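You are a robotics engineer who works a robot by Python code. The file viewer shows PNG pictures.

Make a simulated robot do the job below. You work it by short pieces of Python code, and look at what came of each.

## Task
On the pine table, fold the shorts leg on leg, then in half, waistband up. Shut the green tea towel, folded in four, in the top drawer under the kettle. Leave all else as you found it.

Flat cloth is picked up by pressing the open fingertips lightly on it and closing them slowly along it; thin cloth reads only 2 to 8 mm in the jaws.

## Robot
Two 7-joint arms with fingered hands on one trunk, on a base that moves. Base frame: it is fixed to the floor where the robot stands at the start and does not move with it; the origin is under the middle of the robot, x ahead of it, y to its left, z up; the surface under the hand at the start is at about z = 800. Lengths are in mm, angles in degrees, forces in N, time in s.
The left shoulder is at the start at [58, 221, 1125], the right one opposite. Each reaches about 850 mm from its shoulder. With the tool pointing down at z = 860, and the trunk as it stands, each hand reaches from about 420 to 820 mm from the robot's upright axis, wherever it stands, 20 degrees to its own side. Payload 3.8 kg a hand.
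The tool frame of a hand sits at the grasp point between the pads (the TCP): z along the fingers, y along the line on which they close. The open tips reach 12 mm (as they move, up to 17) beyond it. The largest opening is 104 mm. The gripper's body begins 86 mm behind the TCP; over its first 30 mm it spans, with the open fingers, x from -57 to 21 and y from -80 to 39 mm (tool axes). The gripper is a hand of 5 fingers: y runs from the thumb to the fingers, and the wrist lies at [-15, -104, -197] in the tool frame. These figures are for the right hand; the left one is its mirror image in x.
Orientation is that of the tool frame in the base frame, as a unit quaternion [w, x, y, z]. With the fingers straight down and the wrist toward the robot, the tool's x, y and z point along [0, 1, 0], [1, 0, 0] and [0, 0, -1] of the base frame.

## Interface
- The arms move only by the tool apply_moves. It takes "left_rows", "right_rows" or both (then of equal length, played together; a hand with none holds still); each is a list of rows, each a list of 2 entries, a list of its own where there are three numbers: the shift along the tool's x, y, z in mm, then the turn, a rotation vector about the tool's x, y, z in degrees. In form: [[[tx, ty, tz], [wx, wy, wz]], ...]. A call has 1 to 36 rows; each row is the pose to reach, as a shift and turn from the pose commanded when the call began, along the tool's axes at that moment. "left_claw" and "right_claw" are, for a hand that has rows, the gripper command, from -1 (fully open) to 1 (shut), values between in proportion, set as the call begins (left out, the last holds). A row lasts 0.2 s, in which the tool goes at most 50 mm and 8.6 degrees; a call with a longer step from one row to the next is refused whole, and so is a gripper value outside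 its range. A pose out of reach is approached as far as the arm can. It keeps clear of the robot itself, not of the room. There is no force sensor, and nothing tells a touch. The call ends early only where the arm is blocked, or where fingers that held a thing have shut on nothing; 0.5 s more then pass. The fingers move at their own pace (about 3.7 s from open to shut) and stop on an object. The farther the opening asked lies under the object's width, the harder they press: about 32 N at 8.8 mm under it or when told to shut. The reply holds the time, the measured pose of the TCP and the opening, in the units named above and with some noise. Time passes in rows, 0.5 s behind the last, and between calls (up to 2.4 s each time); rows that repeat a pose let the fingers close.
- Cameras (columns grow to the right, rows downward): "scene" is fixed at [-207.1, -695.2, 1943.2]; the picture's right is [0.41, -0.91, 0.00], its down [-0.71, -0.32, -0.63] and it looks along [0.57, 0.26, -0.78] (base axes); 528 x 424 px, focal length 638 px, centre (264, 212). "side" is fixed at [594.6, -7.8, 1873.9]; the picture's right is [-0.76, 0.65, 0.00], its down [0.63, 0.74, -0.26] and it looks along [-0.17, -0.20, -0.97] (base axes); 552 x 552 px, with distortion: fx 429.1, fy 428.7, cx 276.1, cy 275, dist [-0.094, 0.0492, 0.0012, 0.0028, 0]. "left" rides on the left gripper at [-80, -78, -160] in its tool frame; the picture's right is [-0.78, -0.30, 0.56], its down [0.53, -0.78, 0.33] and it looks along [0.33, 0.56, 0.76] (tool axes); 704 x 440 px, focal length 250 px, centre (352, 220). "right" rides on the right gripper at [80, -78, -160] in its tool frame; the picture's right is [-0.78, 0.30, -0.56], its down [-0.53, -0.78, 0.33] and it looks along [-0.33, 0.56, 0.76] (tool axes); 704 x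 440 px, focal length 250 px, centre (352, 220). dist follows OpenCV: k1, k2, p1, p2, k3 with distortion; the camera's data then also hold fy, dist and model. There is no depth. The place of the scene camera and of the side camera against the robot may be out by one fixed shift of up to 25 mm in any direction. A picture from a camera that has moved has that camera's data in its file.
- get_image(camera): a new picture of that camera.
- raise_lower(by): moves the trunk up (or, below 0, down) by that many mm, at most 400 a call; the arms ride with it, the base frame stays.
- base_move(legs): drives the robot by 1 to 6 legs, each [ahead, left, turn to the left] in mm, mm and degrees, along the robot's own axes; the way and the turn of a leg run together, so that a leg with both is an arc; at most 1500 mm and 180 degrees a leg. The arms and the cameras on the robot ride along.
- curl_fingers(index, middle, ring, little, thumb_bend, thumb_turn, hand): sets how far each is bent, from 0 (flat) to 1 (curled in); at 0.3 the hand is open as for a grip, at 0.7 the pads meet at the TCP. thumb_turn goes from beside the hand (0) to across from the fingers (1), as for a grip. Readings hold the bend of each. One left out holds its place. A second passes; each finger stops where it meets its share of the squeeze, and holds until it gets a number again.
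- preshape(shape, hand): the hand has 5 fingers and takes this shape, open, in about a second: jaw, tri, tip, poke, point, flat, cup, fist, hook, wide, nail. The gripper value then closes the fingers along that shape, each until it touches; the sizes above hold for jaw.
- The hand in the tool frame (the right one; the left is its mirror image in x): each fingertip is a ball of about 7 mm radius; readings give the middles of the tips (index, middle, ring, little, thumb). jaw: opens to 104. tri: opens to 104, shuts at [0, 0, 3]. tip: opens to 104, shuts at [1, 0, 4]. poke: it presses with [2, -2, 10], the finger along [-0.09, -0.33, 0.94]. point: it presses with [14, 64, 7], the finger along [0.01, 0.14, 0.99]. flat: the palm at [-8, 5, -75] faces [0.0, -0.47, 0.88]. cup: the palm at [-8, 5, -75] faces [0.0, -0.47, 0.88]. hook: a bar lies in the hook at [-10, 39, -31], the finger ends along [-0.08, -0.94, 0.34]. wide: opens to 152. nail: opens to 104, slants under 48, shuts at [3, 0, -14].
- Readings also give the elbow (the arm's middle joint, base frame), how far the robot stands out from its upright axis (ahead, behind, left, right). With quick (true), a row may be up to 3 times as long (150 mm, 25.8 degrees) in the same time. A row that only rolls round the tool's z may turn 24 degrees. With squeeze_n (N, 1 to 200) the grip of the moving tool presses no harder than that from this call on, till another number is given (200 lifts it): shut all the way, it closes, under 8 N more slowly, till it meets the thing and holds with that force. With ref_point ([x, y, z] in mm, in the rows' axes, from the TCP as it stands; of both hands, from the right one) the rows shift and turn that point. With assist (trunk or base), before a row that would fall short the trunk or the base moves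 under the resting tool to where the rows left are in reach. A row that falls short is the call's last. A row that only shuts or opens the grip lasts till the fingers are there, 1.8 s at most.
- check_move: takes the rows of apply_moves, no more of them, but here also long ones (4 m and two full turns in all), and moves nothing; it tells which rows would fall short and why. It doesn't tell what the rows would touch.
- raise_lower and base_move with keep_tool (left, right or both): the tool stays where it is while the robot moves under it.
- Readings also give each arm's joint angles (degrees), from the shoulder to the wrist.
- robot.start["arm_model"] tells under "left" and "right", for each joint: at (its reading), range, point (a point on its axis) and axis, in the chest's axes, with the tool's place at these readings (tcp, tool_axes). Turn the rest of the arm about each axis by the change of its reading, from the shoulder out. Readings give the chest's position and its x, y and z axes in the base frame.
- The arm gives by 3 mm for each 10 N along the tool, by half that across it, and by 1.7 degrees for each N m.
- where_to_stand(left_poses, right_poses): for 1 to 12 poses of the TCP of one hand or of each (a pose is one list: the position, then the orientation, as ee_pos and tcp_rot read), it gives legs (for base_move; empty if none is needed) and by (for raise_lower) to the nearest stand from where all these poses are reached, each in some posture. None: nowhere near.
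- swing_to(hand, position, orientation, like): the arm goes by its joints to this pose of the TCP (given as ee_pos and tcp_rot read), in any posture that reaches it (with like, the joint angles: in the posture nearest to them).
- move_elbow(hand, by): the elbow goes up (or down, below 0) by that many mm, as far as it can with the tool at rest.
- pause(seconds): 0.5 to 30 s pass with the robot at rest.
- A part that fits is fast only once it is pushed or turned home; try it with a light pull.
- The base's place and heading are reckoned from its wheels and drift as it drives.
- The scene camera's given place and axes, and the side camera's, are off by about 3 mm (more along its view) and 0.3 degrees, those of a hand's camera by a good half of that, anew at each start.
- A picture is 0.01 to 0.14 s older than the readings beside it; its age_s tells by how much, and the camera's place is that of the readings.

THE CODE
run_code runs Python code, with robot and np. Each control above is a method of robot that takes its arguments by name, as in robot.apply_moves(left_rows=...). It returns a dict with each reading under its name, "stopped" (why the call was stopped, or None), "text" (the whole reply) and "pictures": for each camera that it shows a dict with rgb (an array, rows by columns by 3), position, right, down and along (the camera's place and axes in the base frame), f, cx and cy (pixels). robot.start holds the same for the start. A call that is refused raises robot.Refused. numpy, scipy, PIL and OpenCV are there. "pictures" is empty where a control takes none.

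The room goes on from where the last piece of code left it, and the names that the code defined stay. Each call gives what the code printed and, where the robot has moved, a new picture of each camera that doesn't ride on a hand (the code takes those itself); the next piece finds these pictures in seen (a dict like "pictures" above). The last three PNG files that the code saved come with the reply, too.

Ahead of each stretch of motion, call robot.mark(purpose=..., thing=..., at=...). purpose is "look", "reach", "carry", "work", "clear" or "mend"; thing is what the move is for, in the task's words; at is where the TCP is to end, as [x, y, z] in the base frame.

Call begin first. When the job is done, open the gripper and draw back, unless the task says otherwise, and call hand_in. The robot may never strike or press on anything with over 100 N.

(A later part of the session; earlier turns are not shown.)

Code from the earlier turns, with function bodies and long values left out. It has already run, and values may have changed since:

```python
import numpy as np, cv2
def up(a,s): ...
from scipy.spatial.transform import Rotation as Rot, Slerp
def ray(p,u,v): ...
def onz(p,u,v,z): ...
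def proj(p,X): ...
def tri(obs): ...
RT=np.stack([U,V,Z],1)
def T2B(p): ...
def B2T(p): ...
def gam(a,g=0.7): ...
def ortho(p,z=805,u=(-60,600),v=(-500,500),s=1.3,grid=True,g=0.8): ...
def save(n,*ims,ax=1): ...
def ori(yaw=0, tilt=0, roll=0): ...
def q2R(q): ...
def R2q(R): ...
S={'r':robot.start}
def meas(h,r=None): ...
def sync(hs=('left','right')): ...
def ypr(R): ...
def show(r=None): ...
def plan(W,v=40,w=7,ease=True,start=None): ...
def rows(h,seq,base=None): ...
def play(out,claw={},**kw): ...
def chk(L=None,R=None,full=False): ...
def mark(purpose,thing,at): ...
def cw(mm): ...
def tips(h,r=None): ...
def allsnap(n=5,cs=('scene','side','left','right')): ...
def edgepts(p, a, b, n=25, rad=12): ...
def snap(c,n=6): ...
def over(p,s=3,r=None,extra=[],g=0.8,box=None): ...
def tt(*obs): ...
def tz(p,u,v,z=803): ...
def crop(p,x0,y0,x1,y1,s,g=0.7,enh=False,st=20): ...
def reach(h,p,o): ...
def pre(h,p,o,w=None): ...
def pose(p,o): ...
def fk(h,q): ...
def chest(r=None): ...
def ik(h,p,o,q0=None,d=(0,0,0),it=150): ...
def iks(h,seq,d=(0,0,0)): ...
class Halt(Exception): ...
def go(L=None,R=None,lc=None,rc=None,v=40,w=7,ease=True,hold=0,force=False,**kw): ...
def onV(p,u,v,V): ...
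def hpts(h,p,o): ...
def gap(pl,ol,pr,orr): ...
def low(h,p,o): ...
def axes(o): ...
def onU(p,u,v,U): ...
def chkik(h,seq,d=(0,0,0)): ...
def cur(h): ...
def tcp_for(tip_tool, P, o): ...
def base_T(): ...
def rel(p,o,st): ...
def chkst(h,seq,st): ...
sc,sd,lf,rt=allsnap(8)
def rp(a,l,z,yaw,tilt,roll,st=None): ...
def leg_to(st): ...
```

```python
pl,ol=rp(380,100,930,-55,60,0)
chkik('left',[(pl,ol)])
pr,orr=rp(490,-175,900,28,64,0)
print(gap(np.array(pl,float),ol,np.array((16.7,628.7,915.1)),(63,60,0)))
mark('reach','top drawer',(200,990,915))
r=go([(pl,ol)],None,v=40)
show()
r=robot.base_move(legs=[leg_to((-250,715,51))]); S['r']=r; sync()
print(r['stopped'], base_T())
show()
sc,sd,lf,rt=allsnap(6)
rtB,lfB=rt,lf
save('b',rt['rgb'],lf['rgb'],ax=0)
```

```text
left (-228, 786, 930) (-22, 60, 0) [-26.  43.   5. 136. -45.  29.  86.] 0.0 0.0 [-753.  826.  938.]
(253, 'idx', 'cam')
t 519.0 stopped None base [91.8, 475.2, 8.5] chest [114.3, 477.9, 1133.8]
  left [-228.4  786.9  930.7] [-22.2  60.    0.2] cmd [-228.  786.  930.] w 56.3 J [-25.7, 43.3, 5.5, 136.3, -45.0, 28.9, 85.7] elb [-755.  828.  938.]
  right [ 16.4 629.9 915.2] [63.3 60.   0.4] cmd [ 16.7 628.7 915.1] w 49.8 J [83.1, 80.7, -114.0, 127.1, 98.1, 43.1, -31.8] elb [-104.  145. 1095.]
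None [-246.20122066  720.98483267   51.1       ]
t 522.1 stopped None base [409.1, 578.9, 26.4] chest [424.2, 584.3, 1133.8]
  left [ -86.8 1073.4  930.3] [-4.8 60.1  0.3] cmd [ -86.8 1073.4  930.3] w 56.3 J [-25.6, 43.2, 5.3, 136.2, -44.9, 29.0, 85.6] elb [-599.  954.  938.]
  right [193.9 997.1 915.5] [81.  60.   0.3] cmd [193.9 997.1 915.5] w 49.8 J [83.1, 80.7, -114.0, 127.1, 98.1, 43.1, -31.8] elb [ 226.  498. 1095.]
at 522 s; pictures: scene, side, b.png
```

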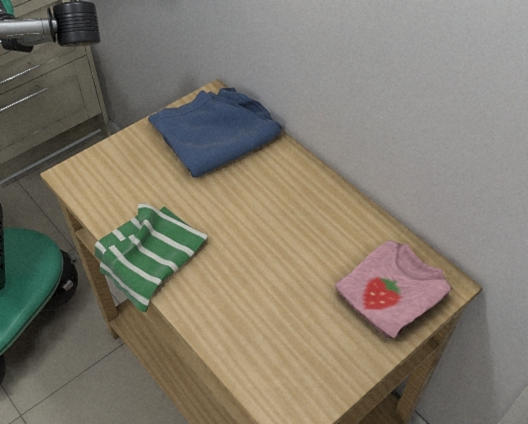

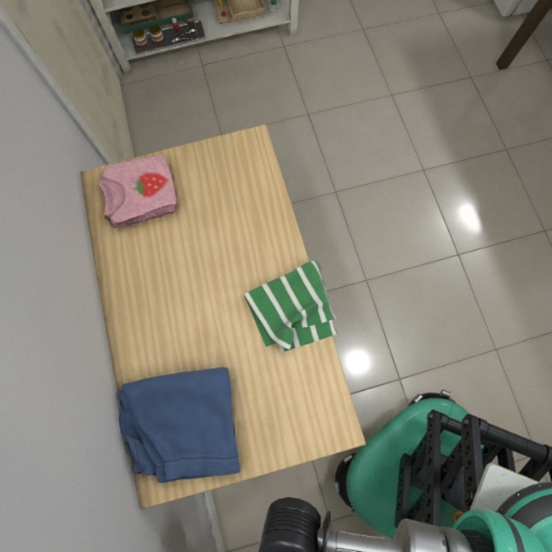

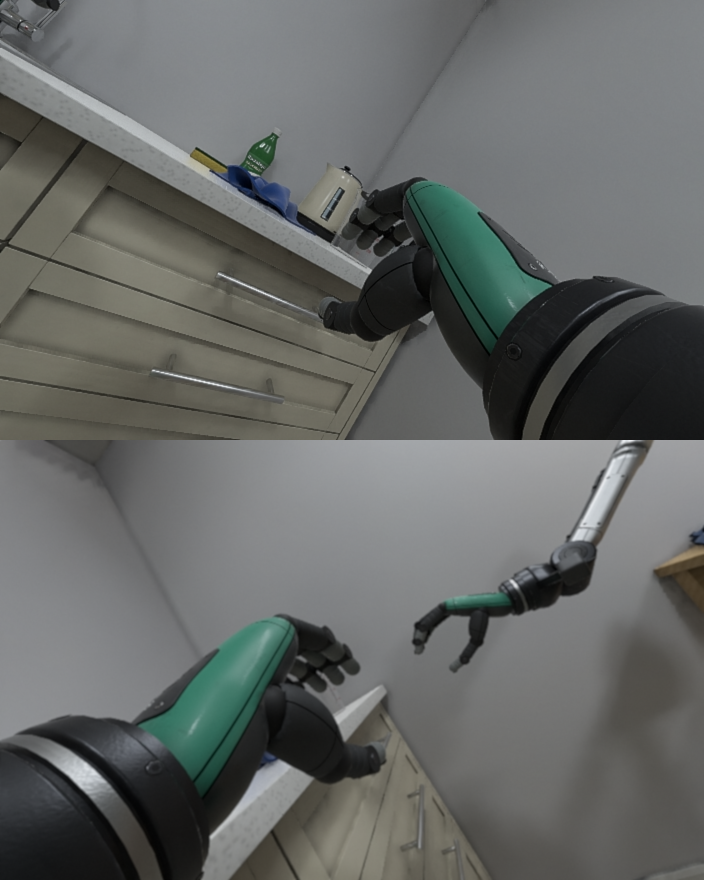

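```python
print(onV(rtB,217.5,273.5,1203), tt((rtB,152,372),(lfB,421,409)))
mark('reach','top drawer',(212,1115,806))
r=go(None,[((203,1060,835),(78,73,0)),((212,1115,806),(76,80,0))],rc=cw(40),v=35)
show()
sc,sd,lf,rt=allsnap(6)
rtC=rt
save('a',crop(rtB,130,220,370,420,4))
save('b',crop(rtC,60,90,440,420,2.6))
save('c',crop(lf,340,180,520,440,3.5))
```

```text
[ 154.52648567 1203.          803.46234948] (array([ 155.9, 1201.3,  654.2]), [1.0, 1.0])
t 523.8 stopped None base [408.9, 578.8, 26.3] chest [424.7, 584.3, 1134.1]
  left [ -86.3 1073.6  930. ] [-4.8 60.1  0.2] cmd [ -86.8 1073.4  930.3] w 56.3 J [-25.6, 43.1, 5.3, 136.1, -45.0, 29.0, 85.5] elb [-600.  954.  938.]
  right [ 212.4 1115.   805.3] [75.9 80.   0.1] cmd [ 212. 1115.  806.] w 40.8 J [64.7, 37.0, -110.9, 75.5, 92.5, 76.8, -20.5] elb [207. 683. 977.]
at 524 s; pictures: scene, side, a.png, b.png, c.png
```

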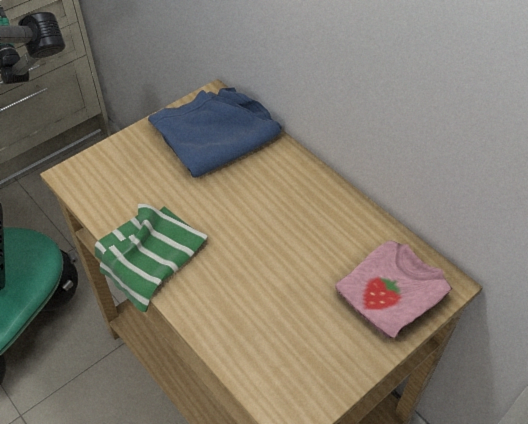

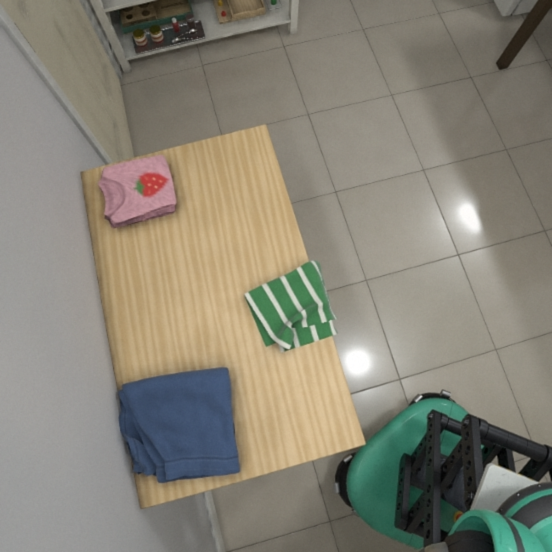

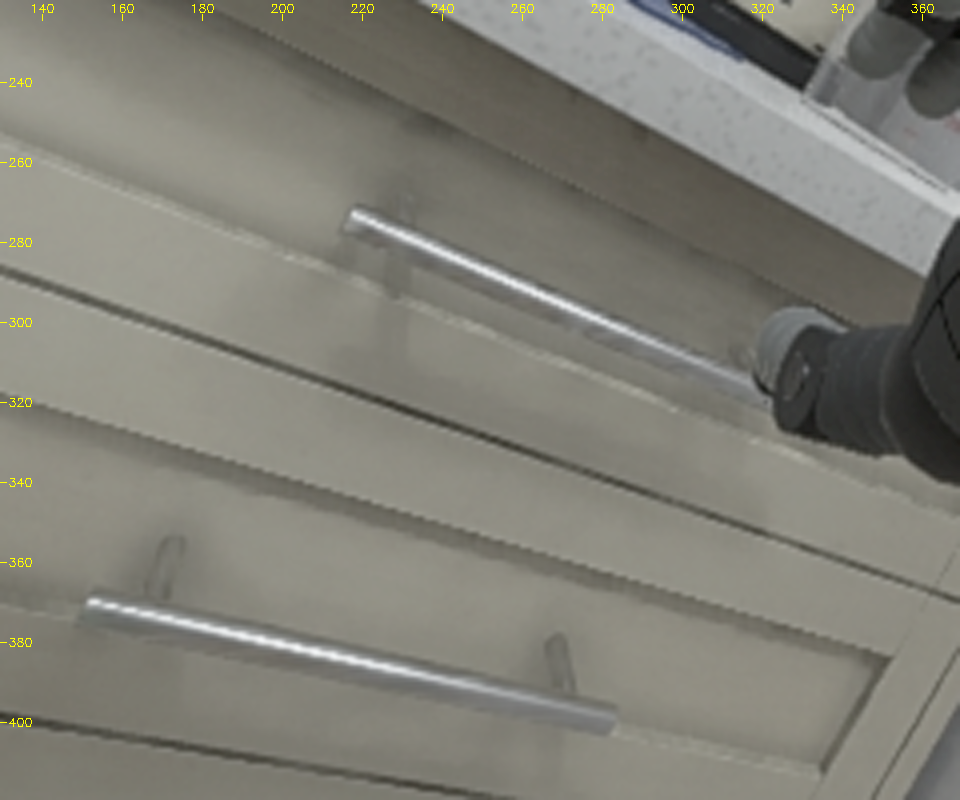

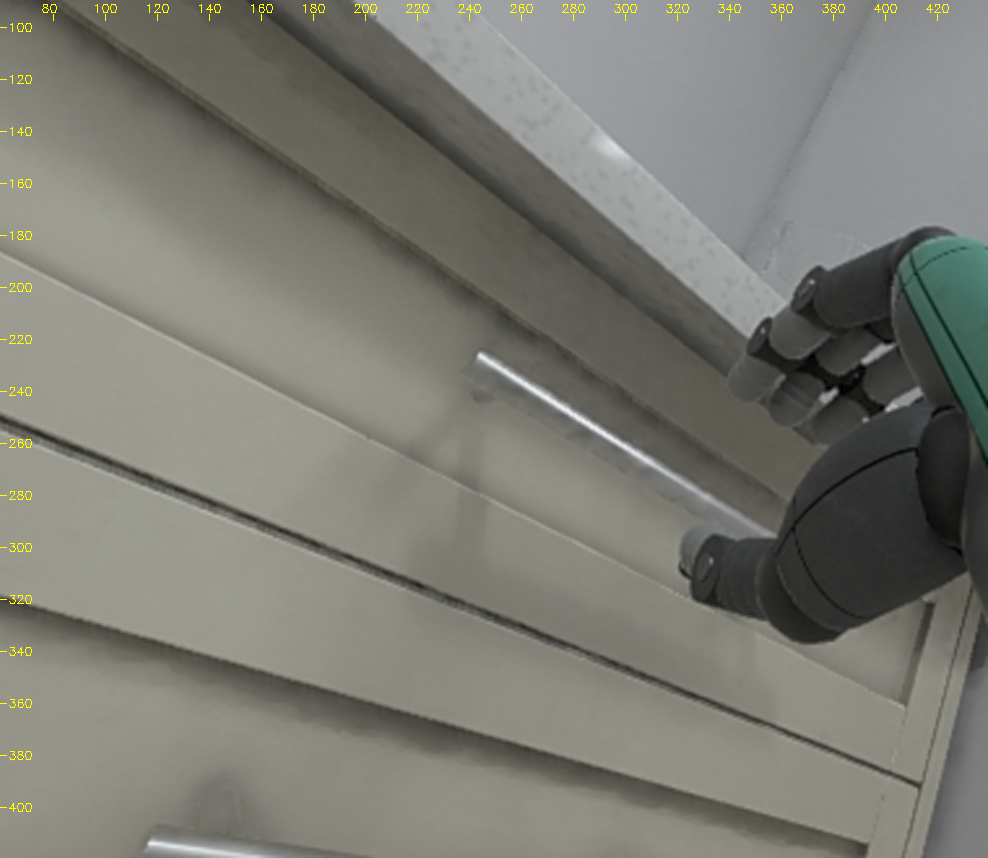

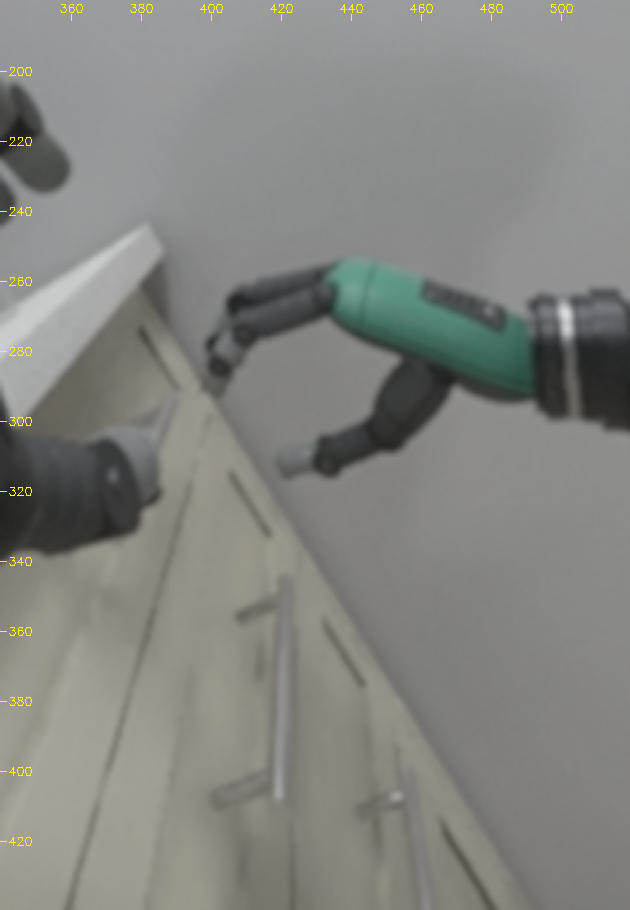

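```python
print('h1 L',tt((rtB,217.3,274),(rtC,241.5,230)))
print('h2 L',tt((rtB,151,372.5),(lf,419.5,408)),'h2 R',tt((rtB,283.5,399.5),(lf,421.5,344)))
print('post2 foot',tt((rtB,172.5,356),(lf,402,408)),tt((rtB,268.5,380.5),(lf,408.5,355.5)))
print('h1 R',onV(lf,390,291.5,1200))
print('counter lower edge',[np.round(onV(rtC,260,154,Vv)) for Vv in (1195,1205,1215)],[np.round(onV(rtB,280,244,Vv)) for Vv in (1195,1205,1215)])
print('gap12 R',tt((rtC,413,390),(lf,399.5,299.5)))
print({k:np.round(v).tolist() for k,v in hpts('right',np.array((225,1209,804.)),(78,82,0)).items()})
```

```text
h1 L (array([ 153.5, 1199.3,  804.1]), [0.5, 0.5])
h2 L (array([ 155.6, 1201.8,  654.8]), [0.7, 0.7]) h2 R (array([ 358.4, 1199.2,  656.2]), [0.2, 0.2])
post2 foot (array([ 174.7, 1240.5,  654.5]), [0.7, 0.7]) (array([ 336.4, 1236.3,  655.5]), [0.3, 0.3])
h1 R [ 374.60512809 1200.          801.17834384]
counter lower edge [array([ 126., 1195.,  872.]), array([ 128., 1205.,  877.]), array([ 129., 1215.,  882.])] [array([ 203., 1195.,  880.]), array([ 206., 1205.,  879.]), array([ 209., 1215.,  877.])]
gap12 R (array([ 545. , 1233.7,  732.1]), [6.2, 6.2])
{'idx': [220.0, 1215.0, 810.0], 'lit': [264.0, 1190.0, 816.0], 'th': [225.0, 1211.0, 796.0], 'pipI': [211.0, 1191.0, 839.0], 'pipL': [263.0, 1170.0, 839.0], 'knI': [202.0, 1157.0, 854.0], 'knL': [259.0, 1138.0, 848.0], 'palm': [219.0, 1108.0, 808.0], 'thb': [204.0, 1136.0, 769.0], 'cuff': [207.0, 1053.0, 770.0], 'wr': [196.0, 1001.0, 728.0], 'cam': [112.0, 1060.0, 749.0]}
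at 524 s; pictures: none, as the robot has not moved
```

```python
mark('reach','top drawer',(218,1207,805))
r=go(None,[((218,1207,805),(77,80,0))],v=22)
r=go(None,[(None,)],rc=1,ease=False)
show()
print(np.round([B2T(t) for t in tips('right')]))
sc,sd,lf,rt=allsnap(4)
save('a',crop(rt,200,130,480,380,3.2))
```

```text
t 528.3 stopped None base [409.0, 578.8, 26.3] chest [424.9, 585.1, 1133.6]
  left [ -86.2 1074.3  929.7] [-4.6 60.1  0.1] cmd [ -86.8 1073.4  930.3] w 56.3 J [-25.6, 43.2, 5.3, 136.2, -45.0, 29.0, 85.6] elb [-600.  954.  938.]
  right [ 219.  1208.1  803.1] [77.7 80.  -1. ] cmd [ 218. 1207.  805.] w 0.0 J [65.4, 19.6, -108.7, 50.9, 94.0, 70.9, -11.7] elb [163. 759. 961.]
[[ 213. 1212.  803.]
 [ 229. 1207.  804.]
 [ 246. 1203.  810.]
 [ 258. 1188.  814.]
 [ 219. 1208.  797.]]
at 528 s; pictures: scene, side, a.png
```

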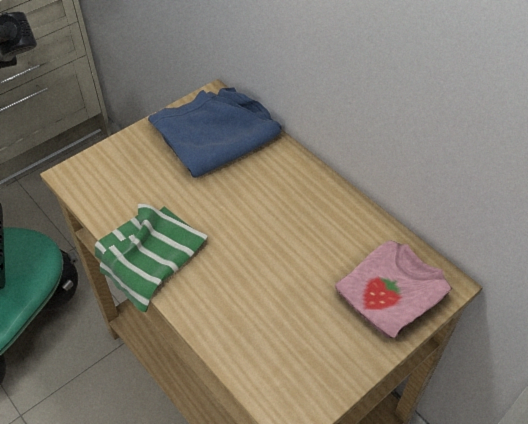

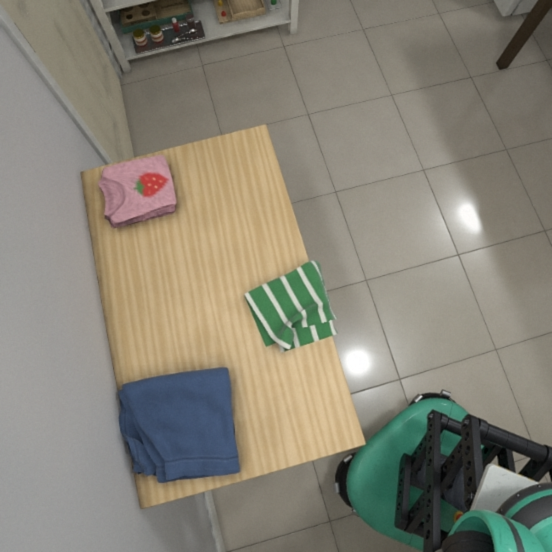

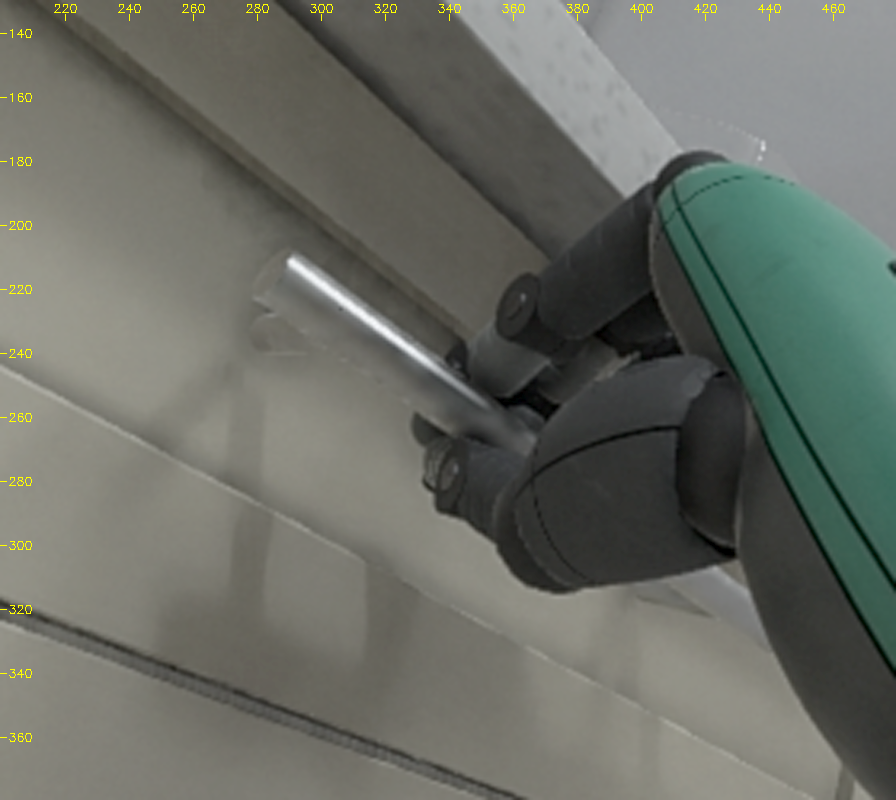

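```python
mark('work','top drawer',(216,987,804))
r=go(None,[((216,987,804),(77.5,80,0))],v=24)
show()
print(np.round([B2T(t) for t in tips('right')]))
sc,sd,lf,rt=allsnap(4)
save('b',rt['rgb'],lf['rgb'],ax=0)
```

```text
t 531.0 stopped None base [408.9, 578.8, 26.3] chest [424.7, 585.2, 1133.6]
  left [ -86.6 1074.3  929.7] [-4.6 60.1  0.1] cmd [ -86.8 1073.4  930.3] w 56.3 J [-25.6, 43.2, 5.3, 136.2, -45.0, 29.0, 85.5] elb [-600.  954.  938.]
  right [214.6 988.3 803. ] [80.4 80.  -3.3] cmd [216. 987. 804.] w 0.0 J [62.5, 55.3, -116.5, 91.5, 83.4, 84.4, -20.5] elb [ 227.  593. 1004.]
[[210. 994. 804.]
 [225. 987. 803.]
 [240. 983. 810.]
 [253. 968. 812.]
 [214. 989. 797.]]
at 531 s; pictures: scene, side, b.png
```

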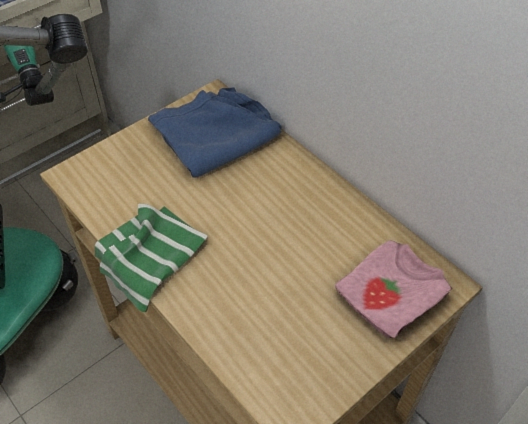

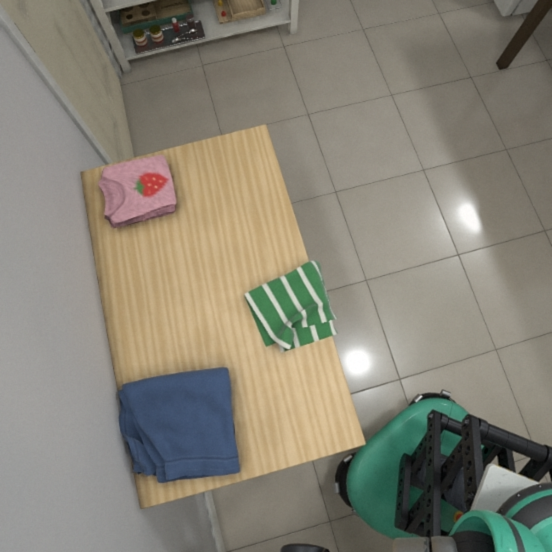

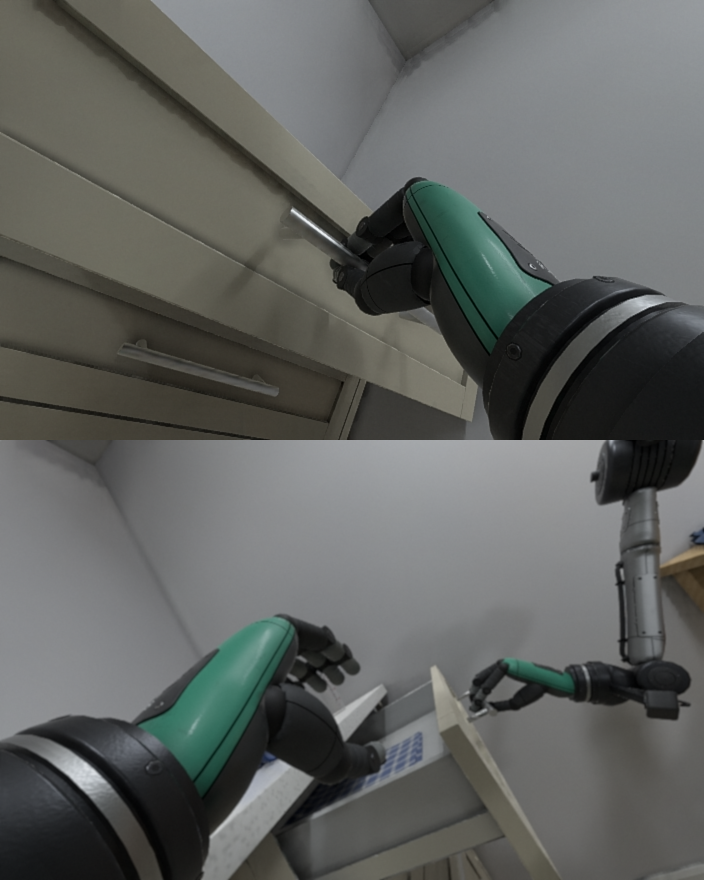

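```python
sc,sd,lf,rt=allsnap(8); lfC=lf
save('a',crop(lf,250,210,570,440,3.2,g=0.6))
print('front top far',onV(lf,432,228,1013),onV(lf,436,227,1013))
print('front top near',onU(lf,441,295,-45),onU(lf,452,289,-45))
for z in (745,755,765,780):
    print(z,[np.round(tz(lf,u,v,z)[:2]).tolist() for u,v in [(421,292),(423,320),(388,305),(300,372)]])
save('b',crop(sc,0,0,130,130,6))
```

```text
front top far [ -97.80737937 1013.          926.5807822 ] [ 357.84546181 1013.          883.73302878]
front top near [ -45.         1039.25144004  869.14267879] [ -45.         1028.60018366  869.34020631]
745 [[439.0, 1145.0], [254.0, 1138.0], [484.0, 1262.0], [315.0, 1517.0]]
755 [[403.0, 1138.0], [228.0, 1132.0], [445.0, 1249.0], [285.0, 1491.0]]
765 [[367.0, 1131.0], [201.0, 1125.0], [407.0, 1236.0], [255.0, 1465.0]]
780 [[313.0, 1121.0], [161.0, 1115.0], [350.0, 1217.0], [211.0, 1426.0]]
at 531 s; pictures: a.png, b.png
```

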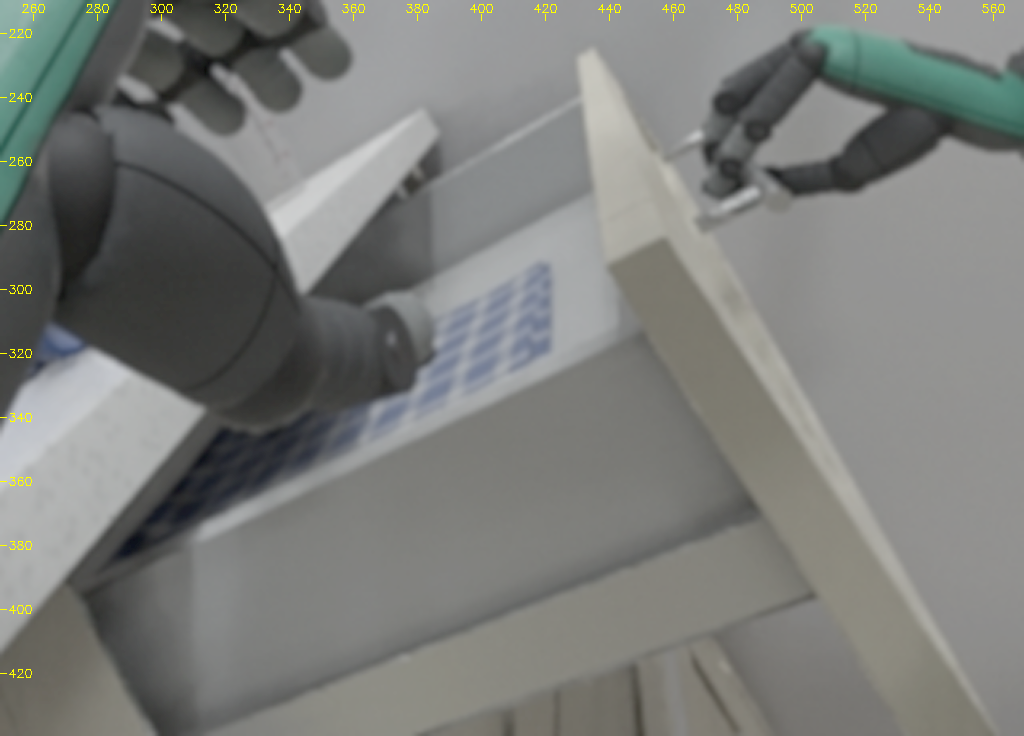

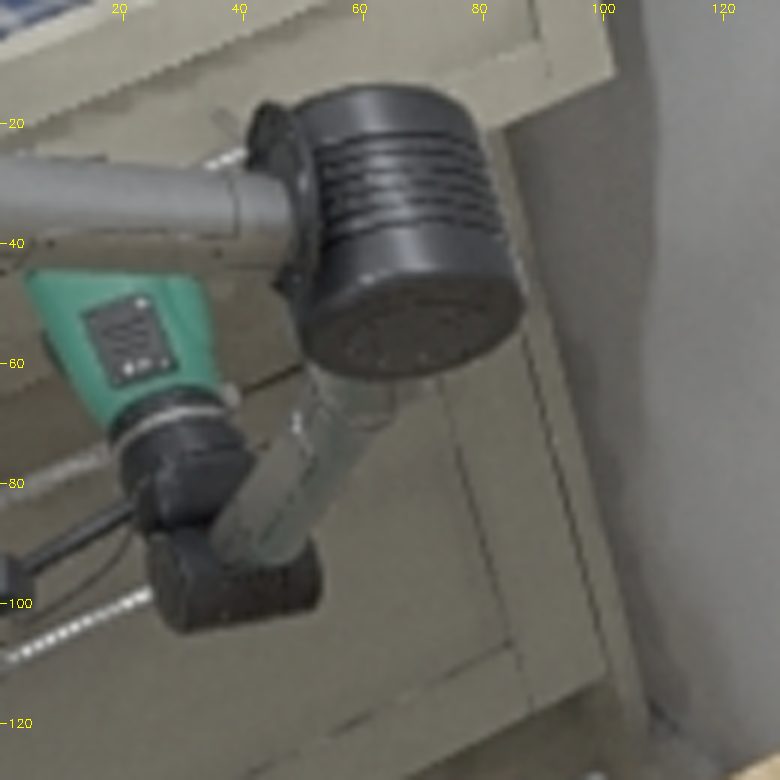

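```python
from scipy.optimize import least_squares
def toypr(Rm,guess):
    f=lambda x: Rot.from_matrix(ori(*x).T@Rm).as_rotvec()
    s=least_squares(f,np.array(guess,float)); return tuple(np.round(s.x,1))
def rotT(axis,deg,o):
    Rm=Rot.from_rotvec(np.radians(deg)*np.array(axis,float)).as_matrix()@ori(*o)
    return toypr(Rm,o)
o2=rotT((1,0,0),-13,(77.5,80,0)); print(o2)
chkik('right',[((214,837,802),o2)])
mark('work','top drawer',(214,837,802))
r=go(None,[((214,837,802),o2)],v=13,squeeze_n=18)
show()
print(np.round([B2T(t) for t in tips('right')]))
sc,sd,lf,rt=allsnap(6); lfD=lf
save('b',rt['rgb'],lf['rgb'],ax=0)
save('a',crop(lf,250,210,704,440,2.3,g=0.6))
```

```text
(np.float64(84.4), np.float64(67.1), np.float64(-7.2))
right (214, 837, 802) (np.float64(84.4), np.float64(67.1), np.float64(-7.2)) [ 11.  84. -69. 109.  66.  73. -15.] 0.0 0.0 [ 193.  453. 1068.]
t 534.1 stopped None base [408.9, 578.8, 26.3] chest [424.6, 585.4, 1133.0]
  left [ -86.7 1074.2  929.7] [-4.8 60.1  0.2] cmd [ -86.8 1073.4  930.3] w 56.3 J [-25.6, 43.2, 5.4, 136.3, -44.9, 28.9, 85.6] elb [-600.  954.  937.]
  right [212.2 838.8 800.8] [85.7 67.2 -8.8] cmd [214. 837. 802.] w 0.0 J [63.0, 82.5, -124.9, 109.0, 70.8, 78.5, -18.6] elb [ 210.  475. 1076.]
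[[208. 845. 800.]
 [223. 838. 801.]
 [238. 835. 809.]
 [253. 822. 814.]
 [213. 838. 795.]]
at 534 s; pictures: scene, side, b.png, a.png
```

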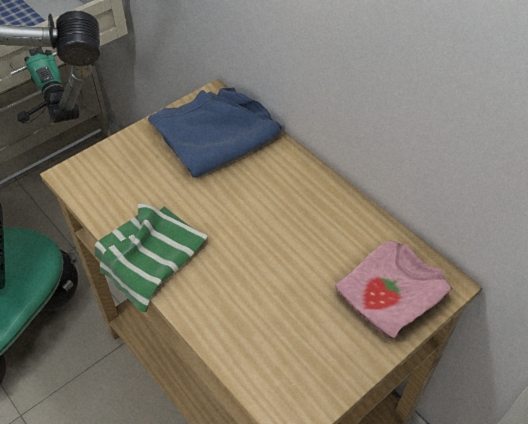

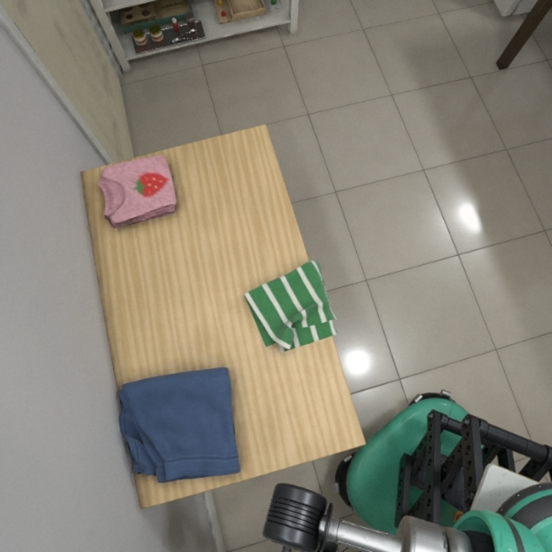

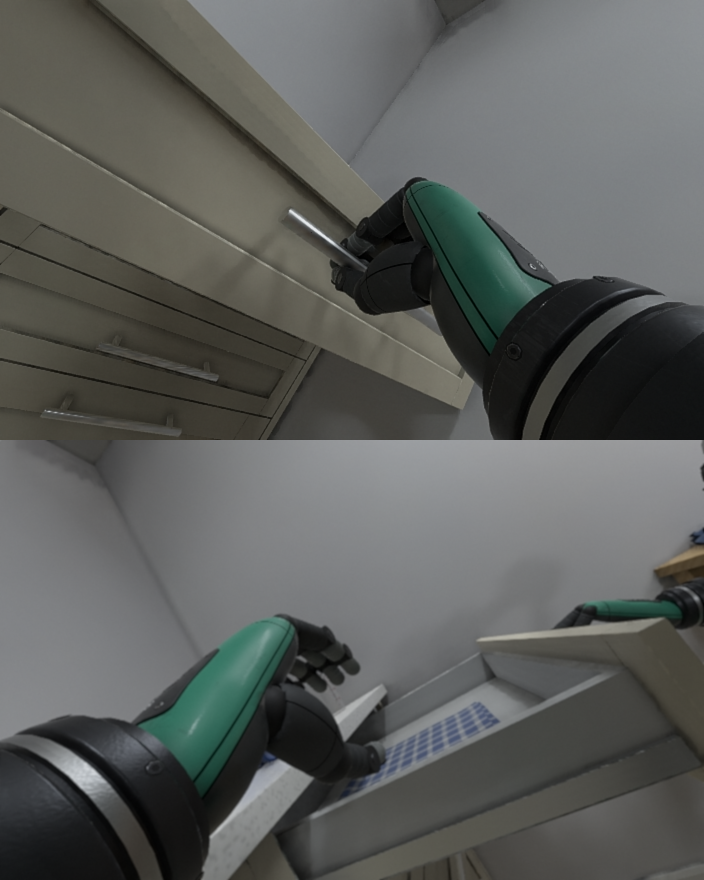

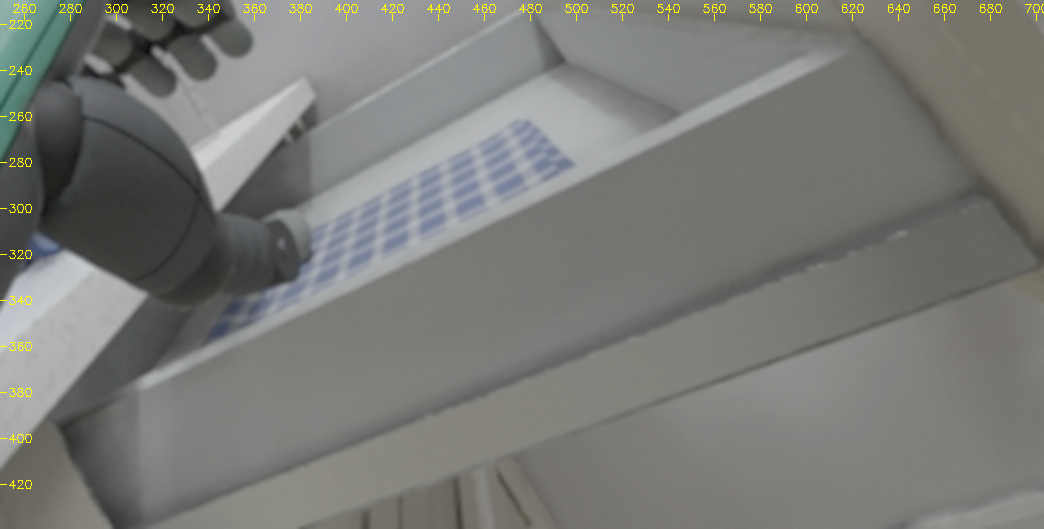

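```python
seq=[((211,795,803),(82,66,-5)),((185,785,880),(76,52,0)),((150,850,950),(70,22,0))]
chkik('right',seq)
mark('clear','top drawer',(150,850,950))
r=go(None,[((213,838,801),(85,67,-8))],rc=cw(42),ease=False,hold=3,squeeze_n=200)
show()
r=go(None,seq,v=30)
show()
sc,sd,lf,rt=allsnap(6); rtE=rt; lfE=lf; scE=sc
save('b',rt['rgb'],lf['rgb'],ax=0)
```

```text
right (211, 795, 803) (82, 66, -5) [  8.  89. -72. 110.  66.  79. -14.] 0.0 0.0 [ 193.  448. 1092.]
right (185, 785, 880) (76, 52, 0) [ 21. 115. -84. 137.  74.  66. -15.] 0.0 0.0 [ 168.  438. 1221.]
right (150, 850, 950) (70, 22, 0) [ 44. 145. -54. 142. 136.  15. -27.] 221.5 21.7 [  35.  419. 1323.]
t 535.5 stopped None base [409.0, 578.8, 26.3] chest [425.1, 584.4, 1133.2]
  left [ -86.2 1073.6  930. ] [-4.7 60.   0.2] cmd [ -86.8 1073.4  930.3] w 56.3 J [-25.6, 43.2, 5.4, 136.3, -44.9, 28.9, 85.6] elb [-600.  954.  937.]
  right [214.1 838.2 800.2] [84.7 67.2 -7.7] cmd [213. 838. 801.] w 38.4 J [63.0, 82.6, -124.8, 108.9, 70.8, 78.4, -18.0] elb [ 210.  475. 1077.]
Traceback (most recent call last):
  File "code189", line 6, in <module>
    r=go(None,seq,v=30)
  File "code69", line 14, in go
    if 'short' in t: raise Halt('not moved: '+t[:500])
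                     ^^^^^^^^^^^^^^^^^^^^^^^^^^^^^^^^^
Halt: not moved: right hand would fall short: row 6, 7, 8, 9, 10 (row 6: joint 4 at its end (1 is at the shoulder); short by 7.0 mm and 2.0 degrees; the last pose is in reach with the trunk moved by 150.0 mm; with assist the robot looks for a place from which the rows are in reach)
right fingertips at the last pose, as now bent (base frame): [[839.0, 554.0, 956.0], [850.0, 541.0, 957.0], [861.0, 529.0, 960.0], [871.0, 517.0, 972.0], [806.0, 512.0, 936.0]]
at 535 s; pictures: scene, side
```

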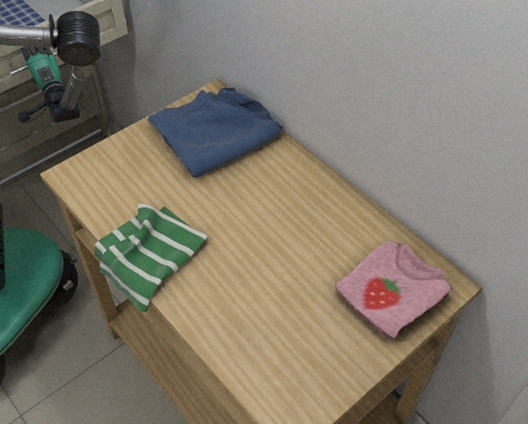

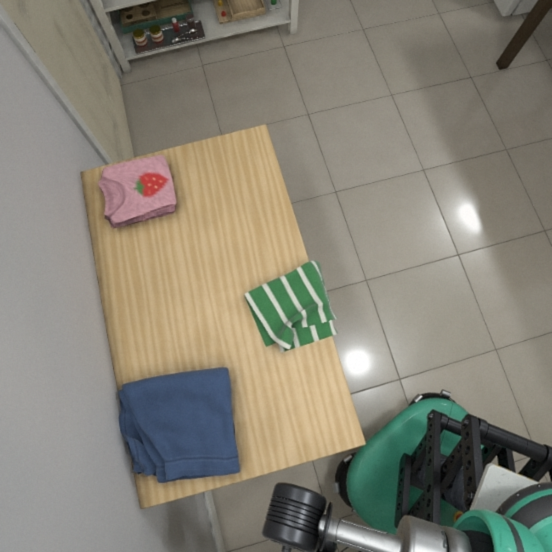

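```python
seq=[((212,797,803),(82,66,-5)),((222,805,878),(76,60,0)),((230,868,938),(70,44,0)),((232,950,950),(66,28,0))]
chkik('right',seq)
mark('clear','top drawer',(232,950,950))
r=go(None,seq,v=32)
show()
sc,sd,lf,rt=allsnap(6); rtE=rt; lfE=lf; scE=sc
save('b',rt['rgb'],lf['rgb'],ax=0)
```

```text
right (212, 797, 803) (82, 66, -5) [  8.  88. -72. 110.  66.  79. -14.] 0.0 0.0 [ 194.  448. 1091.]
right (222, 805, 878) (76, 60, 0) [ 23. 106. -81. 128.  73.  69. -12.] 0.0 0.0 [ 182.  437. 1180.]
right (230, 868, 938) (70, 44, 0) [ 46. 116. -76. 142. 108.  33. -29.] 31.1 3.3 [ 141.  408. 1214.]
right (232, 950, 950) (66, 28, 0) [ -5. 139.  -9. 142. 159.  36. -32.] 0.0 0.0 [ 167.  567. 1330.]
Traceback (most recent call last):
  File "code190", line 4, in <module>
    r=go(None,seq,v=32)
  File "code69", line 14, in go
    if 'short' in t: raise Halt('not moved: '+t[:500])
                     ^^^^^^^^^^^^^^^^^^^^^^^^^^^^^^^^^
Halt: not moved: right hand would fall short: row 7, 8, 9, 10 (row 7: joint 4 at its end (1 is at the shoulder); short by 11.0 mm and 2.0 degrees; another posture of the arm reaches the last pose; with assist the robot looks for a place from which the rows are in reach)
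right fingertips at the last pose, as now bent (base frame): [[956.0, 609.0, 959.0], [966.0, 595.0, 959.0], [977.0, 582.0, 962.0], [985.0, 568.0, 974.0], [922.0, 571.0, 933.0]]
at 535 s; pictures: scene, side
```

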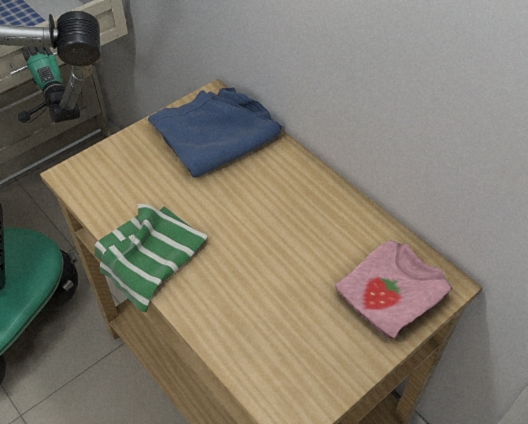

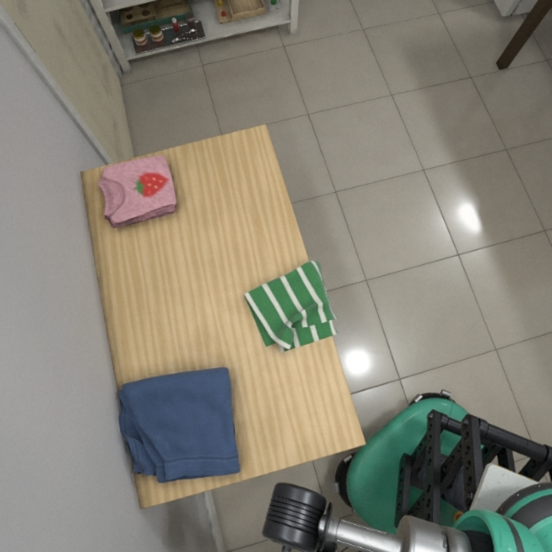

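```python
seq=[((214,797,803),(83,66,-5)),((235,805,870),(82,62,0)),((250,870,925),(82,55,0)),((255,985,935),(78,33,0))]
chkik('right',seq)
mark('clear','top drawer',(255,985,935))
r=go(None,seq,v=32)
show()
sc,sd,lf,rt=allsnap(6); rtE=rt; lfE=lf; scE=sc
save('b',rt['rgb'],lf['rgb'],ax=0)
```

```text
right (214, 797, 803) (83, 66, -5) [  8.  88. -72. 109.  65.  79. -13.] 0.0 0.0 [ 194.  448. 1091.]
right (235, 805, 870) (82, 62, 0) [ 23. 103. -79. 119.  65.  70.  -3.] 0.0 0.0 [ 186.  438. 1165.]
right (250, 870, 925) (82, 55, 0) [ 40. 108. -76. 129.  71.  45.   1.] 0.0 0.0 [ 169.  424. 1184.]
right (255, 985, 935) (78, 33, 0) [  93.   89.  -98.  131.  162.   19. -116.] 55.4 39.1 [ 211.  469. 1119.]
t 539.7 stopped None base [408.9, 578.8, 26.3] chest [424.5, 584.5, 1134.1]
  left [ -86.3 1073.7  930. ] [-4.7 60.   0.2] cmd [ -86.8 1073.4  930.3] w 56.3 J [-25.6, 43.2, 5.3, 136.1, -44.9, 29.0, 85.5] elb [-600.  954.  938.]
  right [255.6 984.8 934.1] [78.  33.1 -0. ] cmd [255. 985. 935.] w 41.0 J [-15.6, 121.2, -2.3, 128.0, 133.5, 24.0, -29.0] elb [ 214.  537. 1252.]
at 540 s; pictures: scene, side, b.png
```

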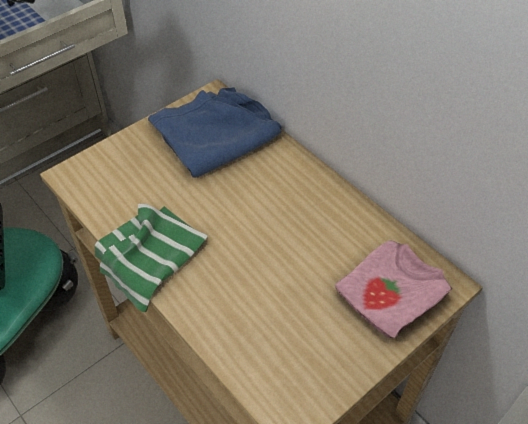

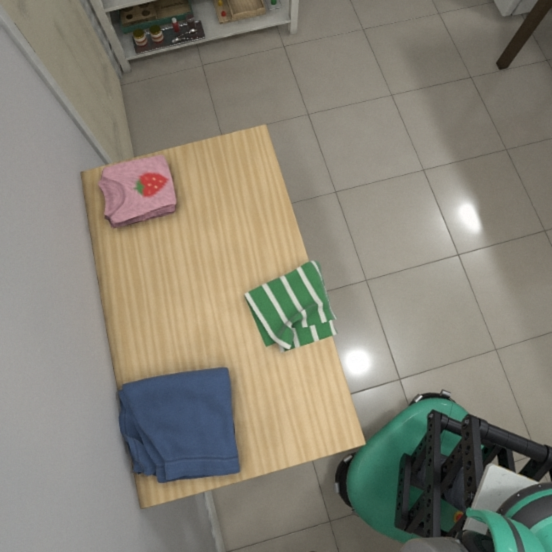

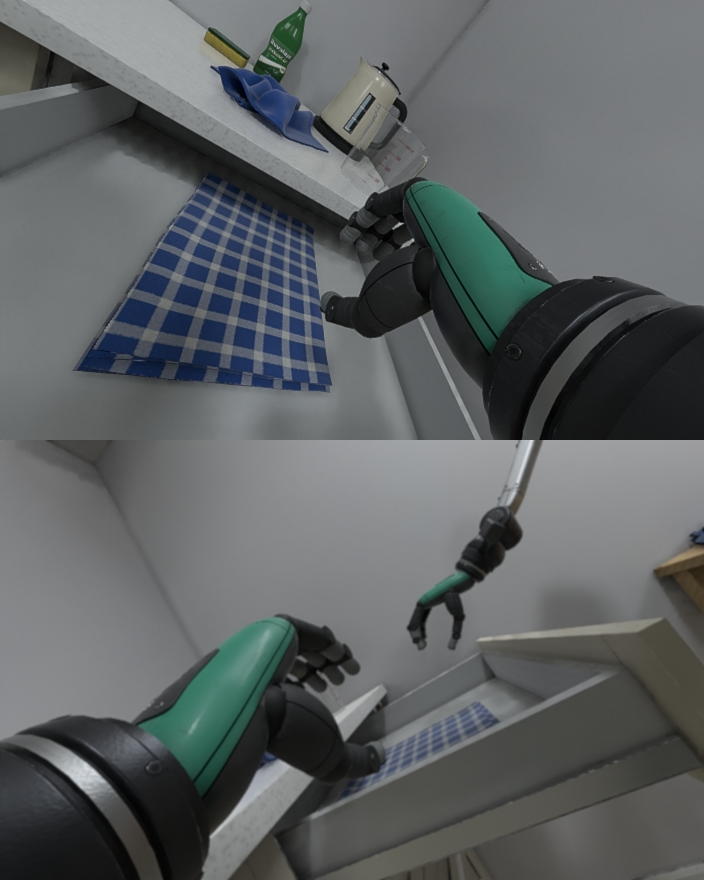

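```python
A=tt((rtE,331,391),(lfE,477,262)); print('blue front right',A)
print('blue front left (scene)',)
save('a',crop(rtE,0,40,260,240,3.8,g=0.6))
save('c',crop(scE,0,0,140,100,7))
zf=A[0][2]
for z in (750,760,770):
    print(z,'blue',[np.round(tz(rtE,u,v,z)[:2]).tolist() for u,v in [(75,370),(331,391),(312,227),(209,174)]],'left wall foot',[np.round(tz(rtE,u,v,z)[:2]).tolist() for u,v in [(0,175),(133,115)]],'right wall foot',[np.round(tz(rtE,u,v,z)[:2]).tolist() for u,v in [(415,439),(385,338)]],'lf corner',np.round(tz(lfE,493,236,z)[:2]))
```

```text
blue front right (array([369. , 979.6, 763.9]), [0.4, 0.4])
blue front left (scene)
750 blue [[133.0, 983.0], [381.0, 986.0], [390.0, 1346.0], [147.0, 1351.0]] left wall foot [[-11.0, 1154.0], [-6.0, 1423.0]] right wall foot [[520.0, 935.0], [530.0, 1087.0]] lf corner [584. 888.]
760 blue [[134.0, 978.0], [372.0, 981.0], [381.0, 1328.0], [147.0, 1333.0]] left wall foot [[-6.0, 1144.0], [-1.0, 1402.0]] right wall foot [[506.0, 932.0], [516.0, 1078.0]] lf corner [540. 895.]
770 blue [[134.0, 973.0], [364.0, 976.0], [372.0, 1310.0], [147.0, 1315.0]] left wall foot [[0.0, 1133.0], [4.0, 1382.0]] right wall foot [[493.0, 929.0], [502.0, 1070.0]] lf corner [495. 901.]
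at 540 s; pictures: a.png, c.png
```

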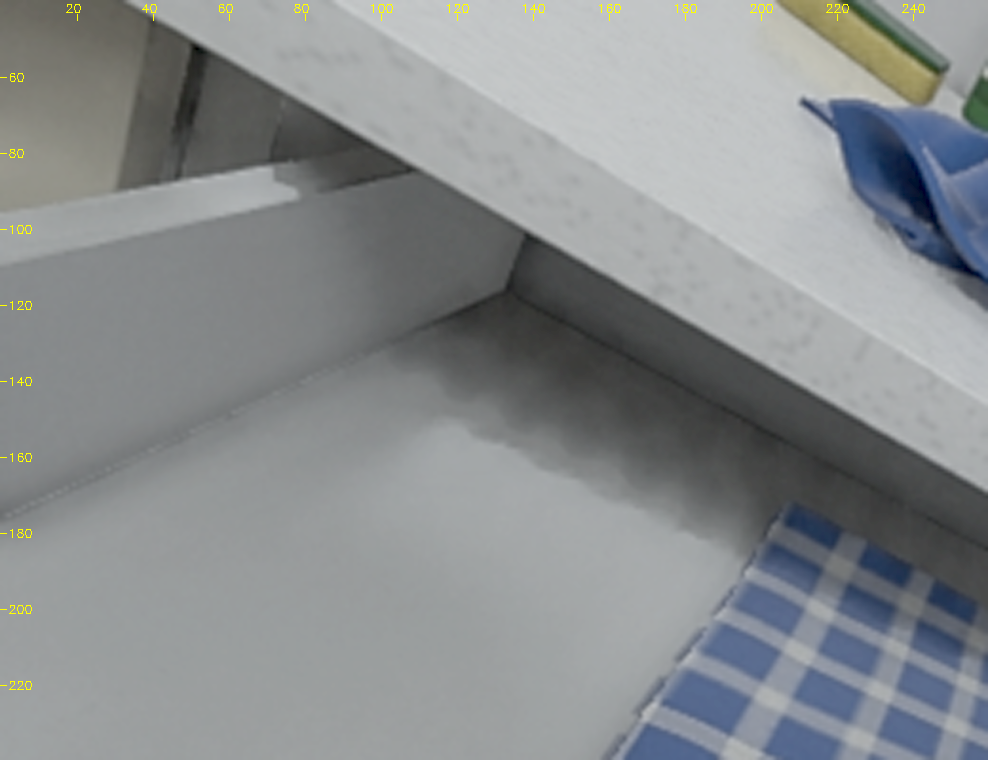

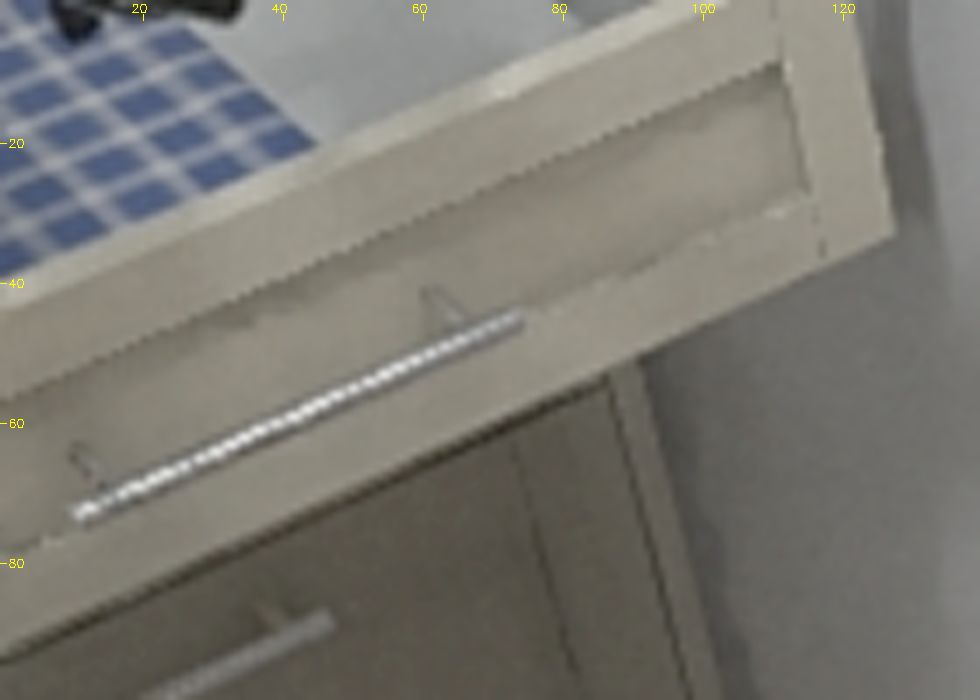

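```python
def posev(p,o):
    Rb=RT@ori(*o) if RT.shape==(3,3) else None
    q=Rot.from_matrix(Rb).as_quat()
    return [float(x) for x in T2B(np.array(p,float))]+[float(q[3]),float(q[0]),float(q[1]),float(q[2])]
print(np.round(posev((255.6,984.8,934.1),(78,33.1,0)),3), S['r']['right_ee_pos'],S['r']['right_tcp_rot'])
def wts(L,R):
    w=robot.where_to_stand(left_poses=[posev(*a) for a in L],right_poses=[posev(*a) for a in R])
    return w.get('text') if isinstance(w,dict) else w
print('V drag, left part')
print(wts([((130,1190,985),(90,0,-45)),((130,1100,890),(90,0,-45)),((130,1015,803),(90,0,-45))],[((240,1190,985),(90,0,10)),((240,1100,890),(90,0,10)),((240,1015,803),(90,0,10))]))
print('V drag, centred')
print(wts([((200,1190,985),(90,0,-45)),((200,1100,890),(90,0,-45)),((200,1015,803),(90,0,-45))],[((310,1190,985),(90,0,10)),((310,1100,890),(90,0,10)),((310,1015,803),(90,0,10))]))
print('U drag')
print(wts([((360,1105,985),(0,5,-22)),((260,1105,890),(0,5,-22)),((165,1105,803),(0,15,-22))],[((360,1000,985),(0,5,22)),((260,1000,890),(0,5,22)),((165,1000,803),(0,15,22))]))
print('wall top',[np.round(onU(rtE,u,v,-3)) for u,v in [(0,109),(105,85)]], [np.round(tz(rtE,u,v,845)) for u,v in [(0,96),(70,83)]])
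print('counter edge top',[np.round(tz(rtE,u,v,908)) for u,v in [(100,50),(260,143)]],'bottom',[np.round(tz(rtE,u,v,878)) for u,v in [(50,49),(260,170)]])
```

```text
[9.75230e+02 6.08892e+02 9.34100e+02 9.00000e-02 3.02000e-01 9.10000e-01
 2.70000e-01] [975.2, 608.9, 934.1] [0.09, 0.302, 0.91, 0.27]
V drag, left part
legs: [[0.0, -75.0, 0.0], [0.0, 0.0, 15.0]]
by: -100.0
V drag, centred
legs: [[0.0, -75.0, 0.0], [0.0, 0.0, 15.0]]
by: -100.0
U drag
legs: [[75.0, 75.0, 0.0], [0.0, 0.0, -30.0]]
by: -100.0
wall top [array([  -3., 1125.,  842.]), array([  -3., 1276.,  840.])] [array([ -12., 1138.,  845.]), array([ -11., 1222.,  845.])]
counter edge top [array([  16., 1188.,  908.]), array([ 180., 1207.,  908.])] bottom [array([ -20., 1200.,  878.]), array([ 197., 1196.,  878.])]
at 540 s; pictures: scene, side
```

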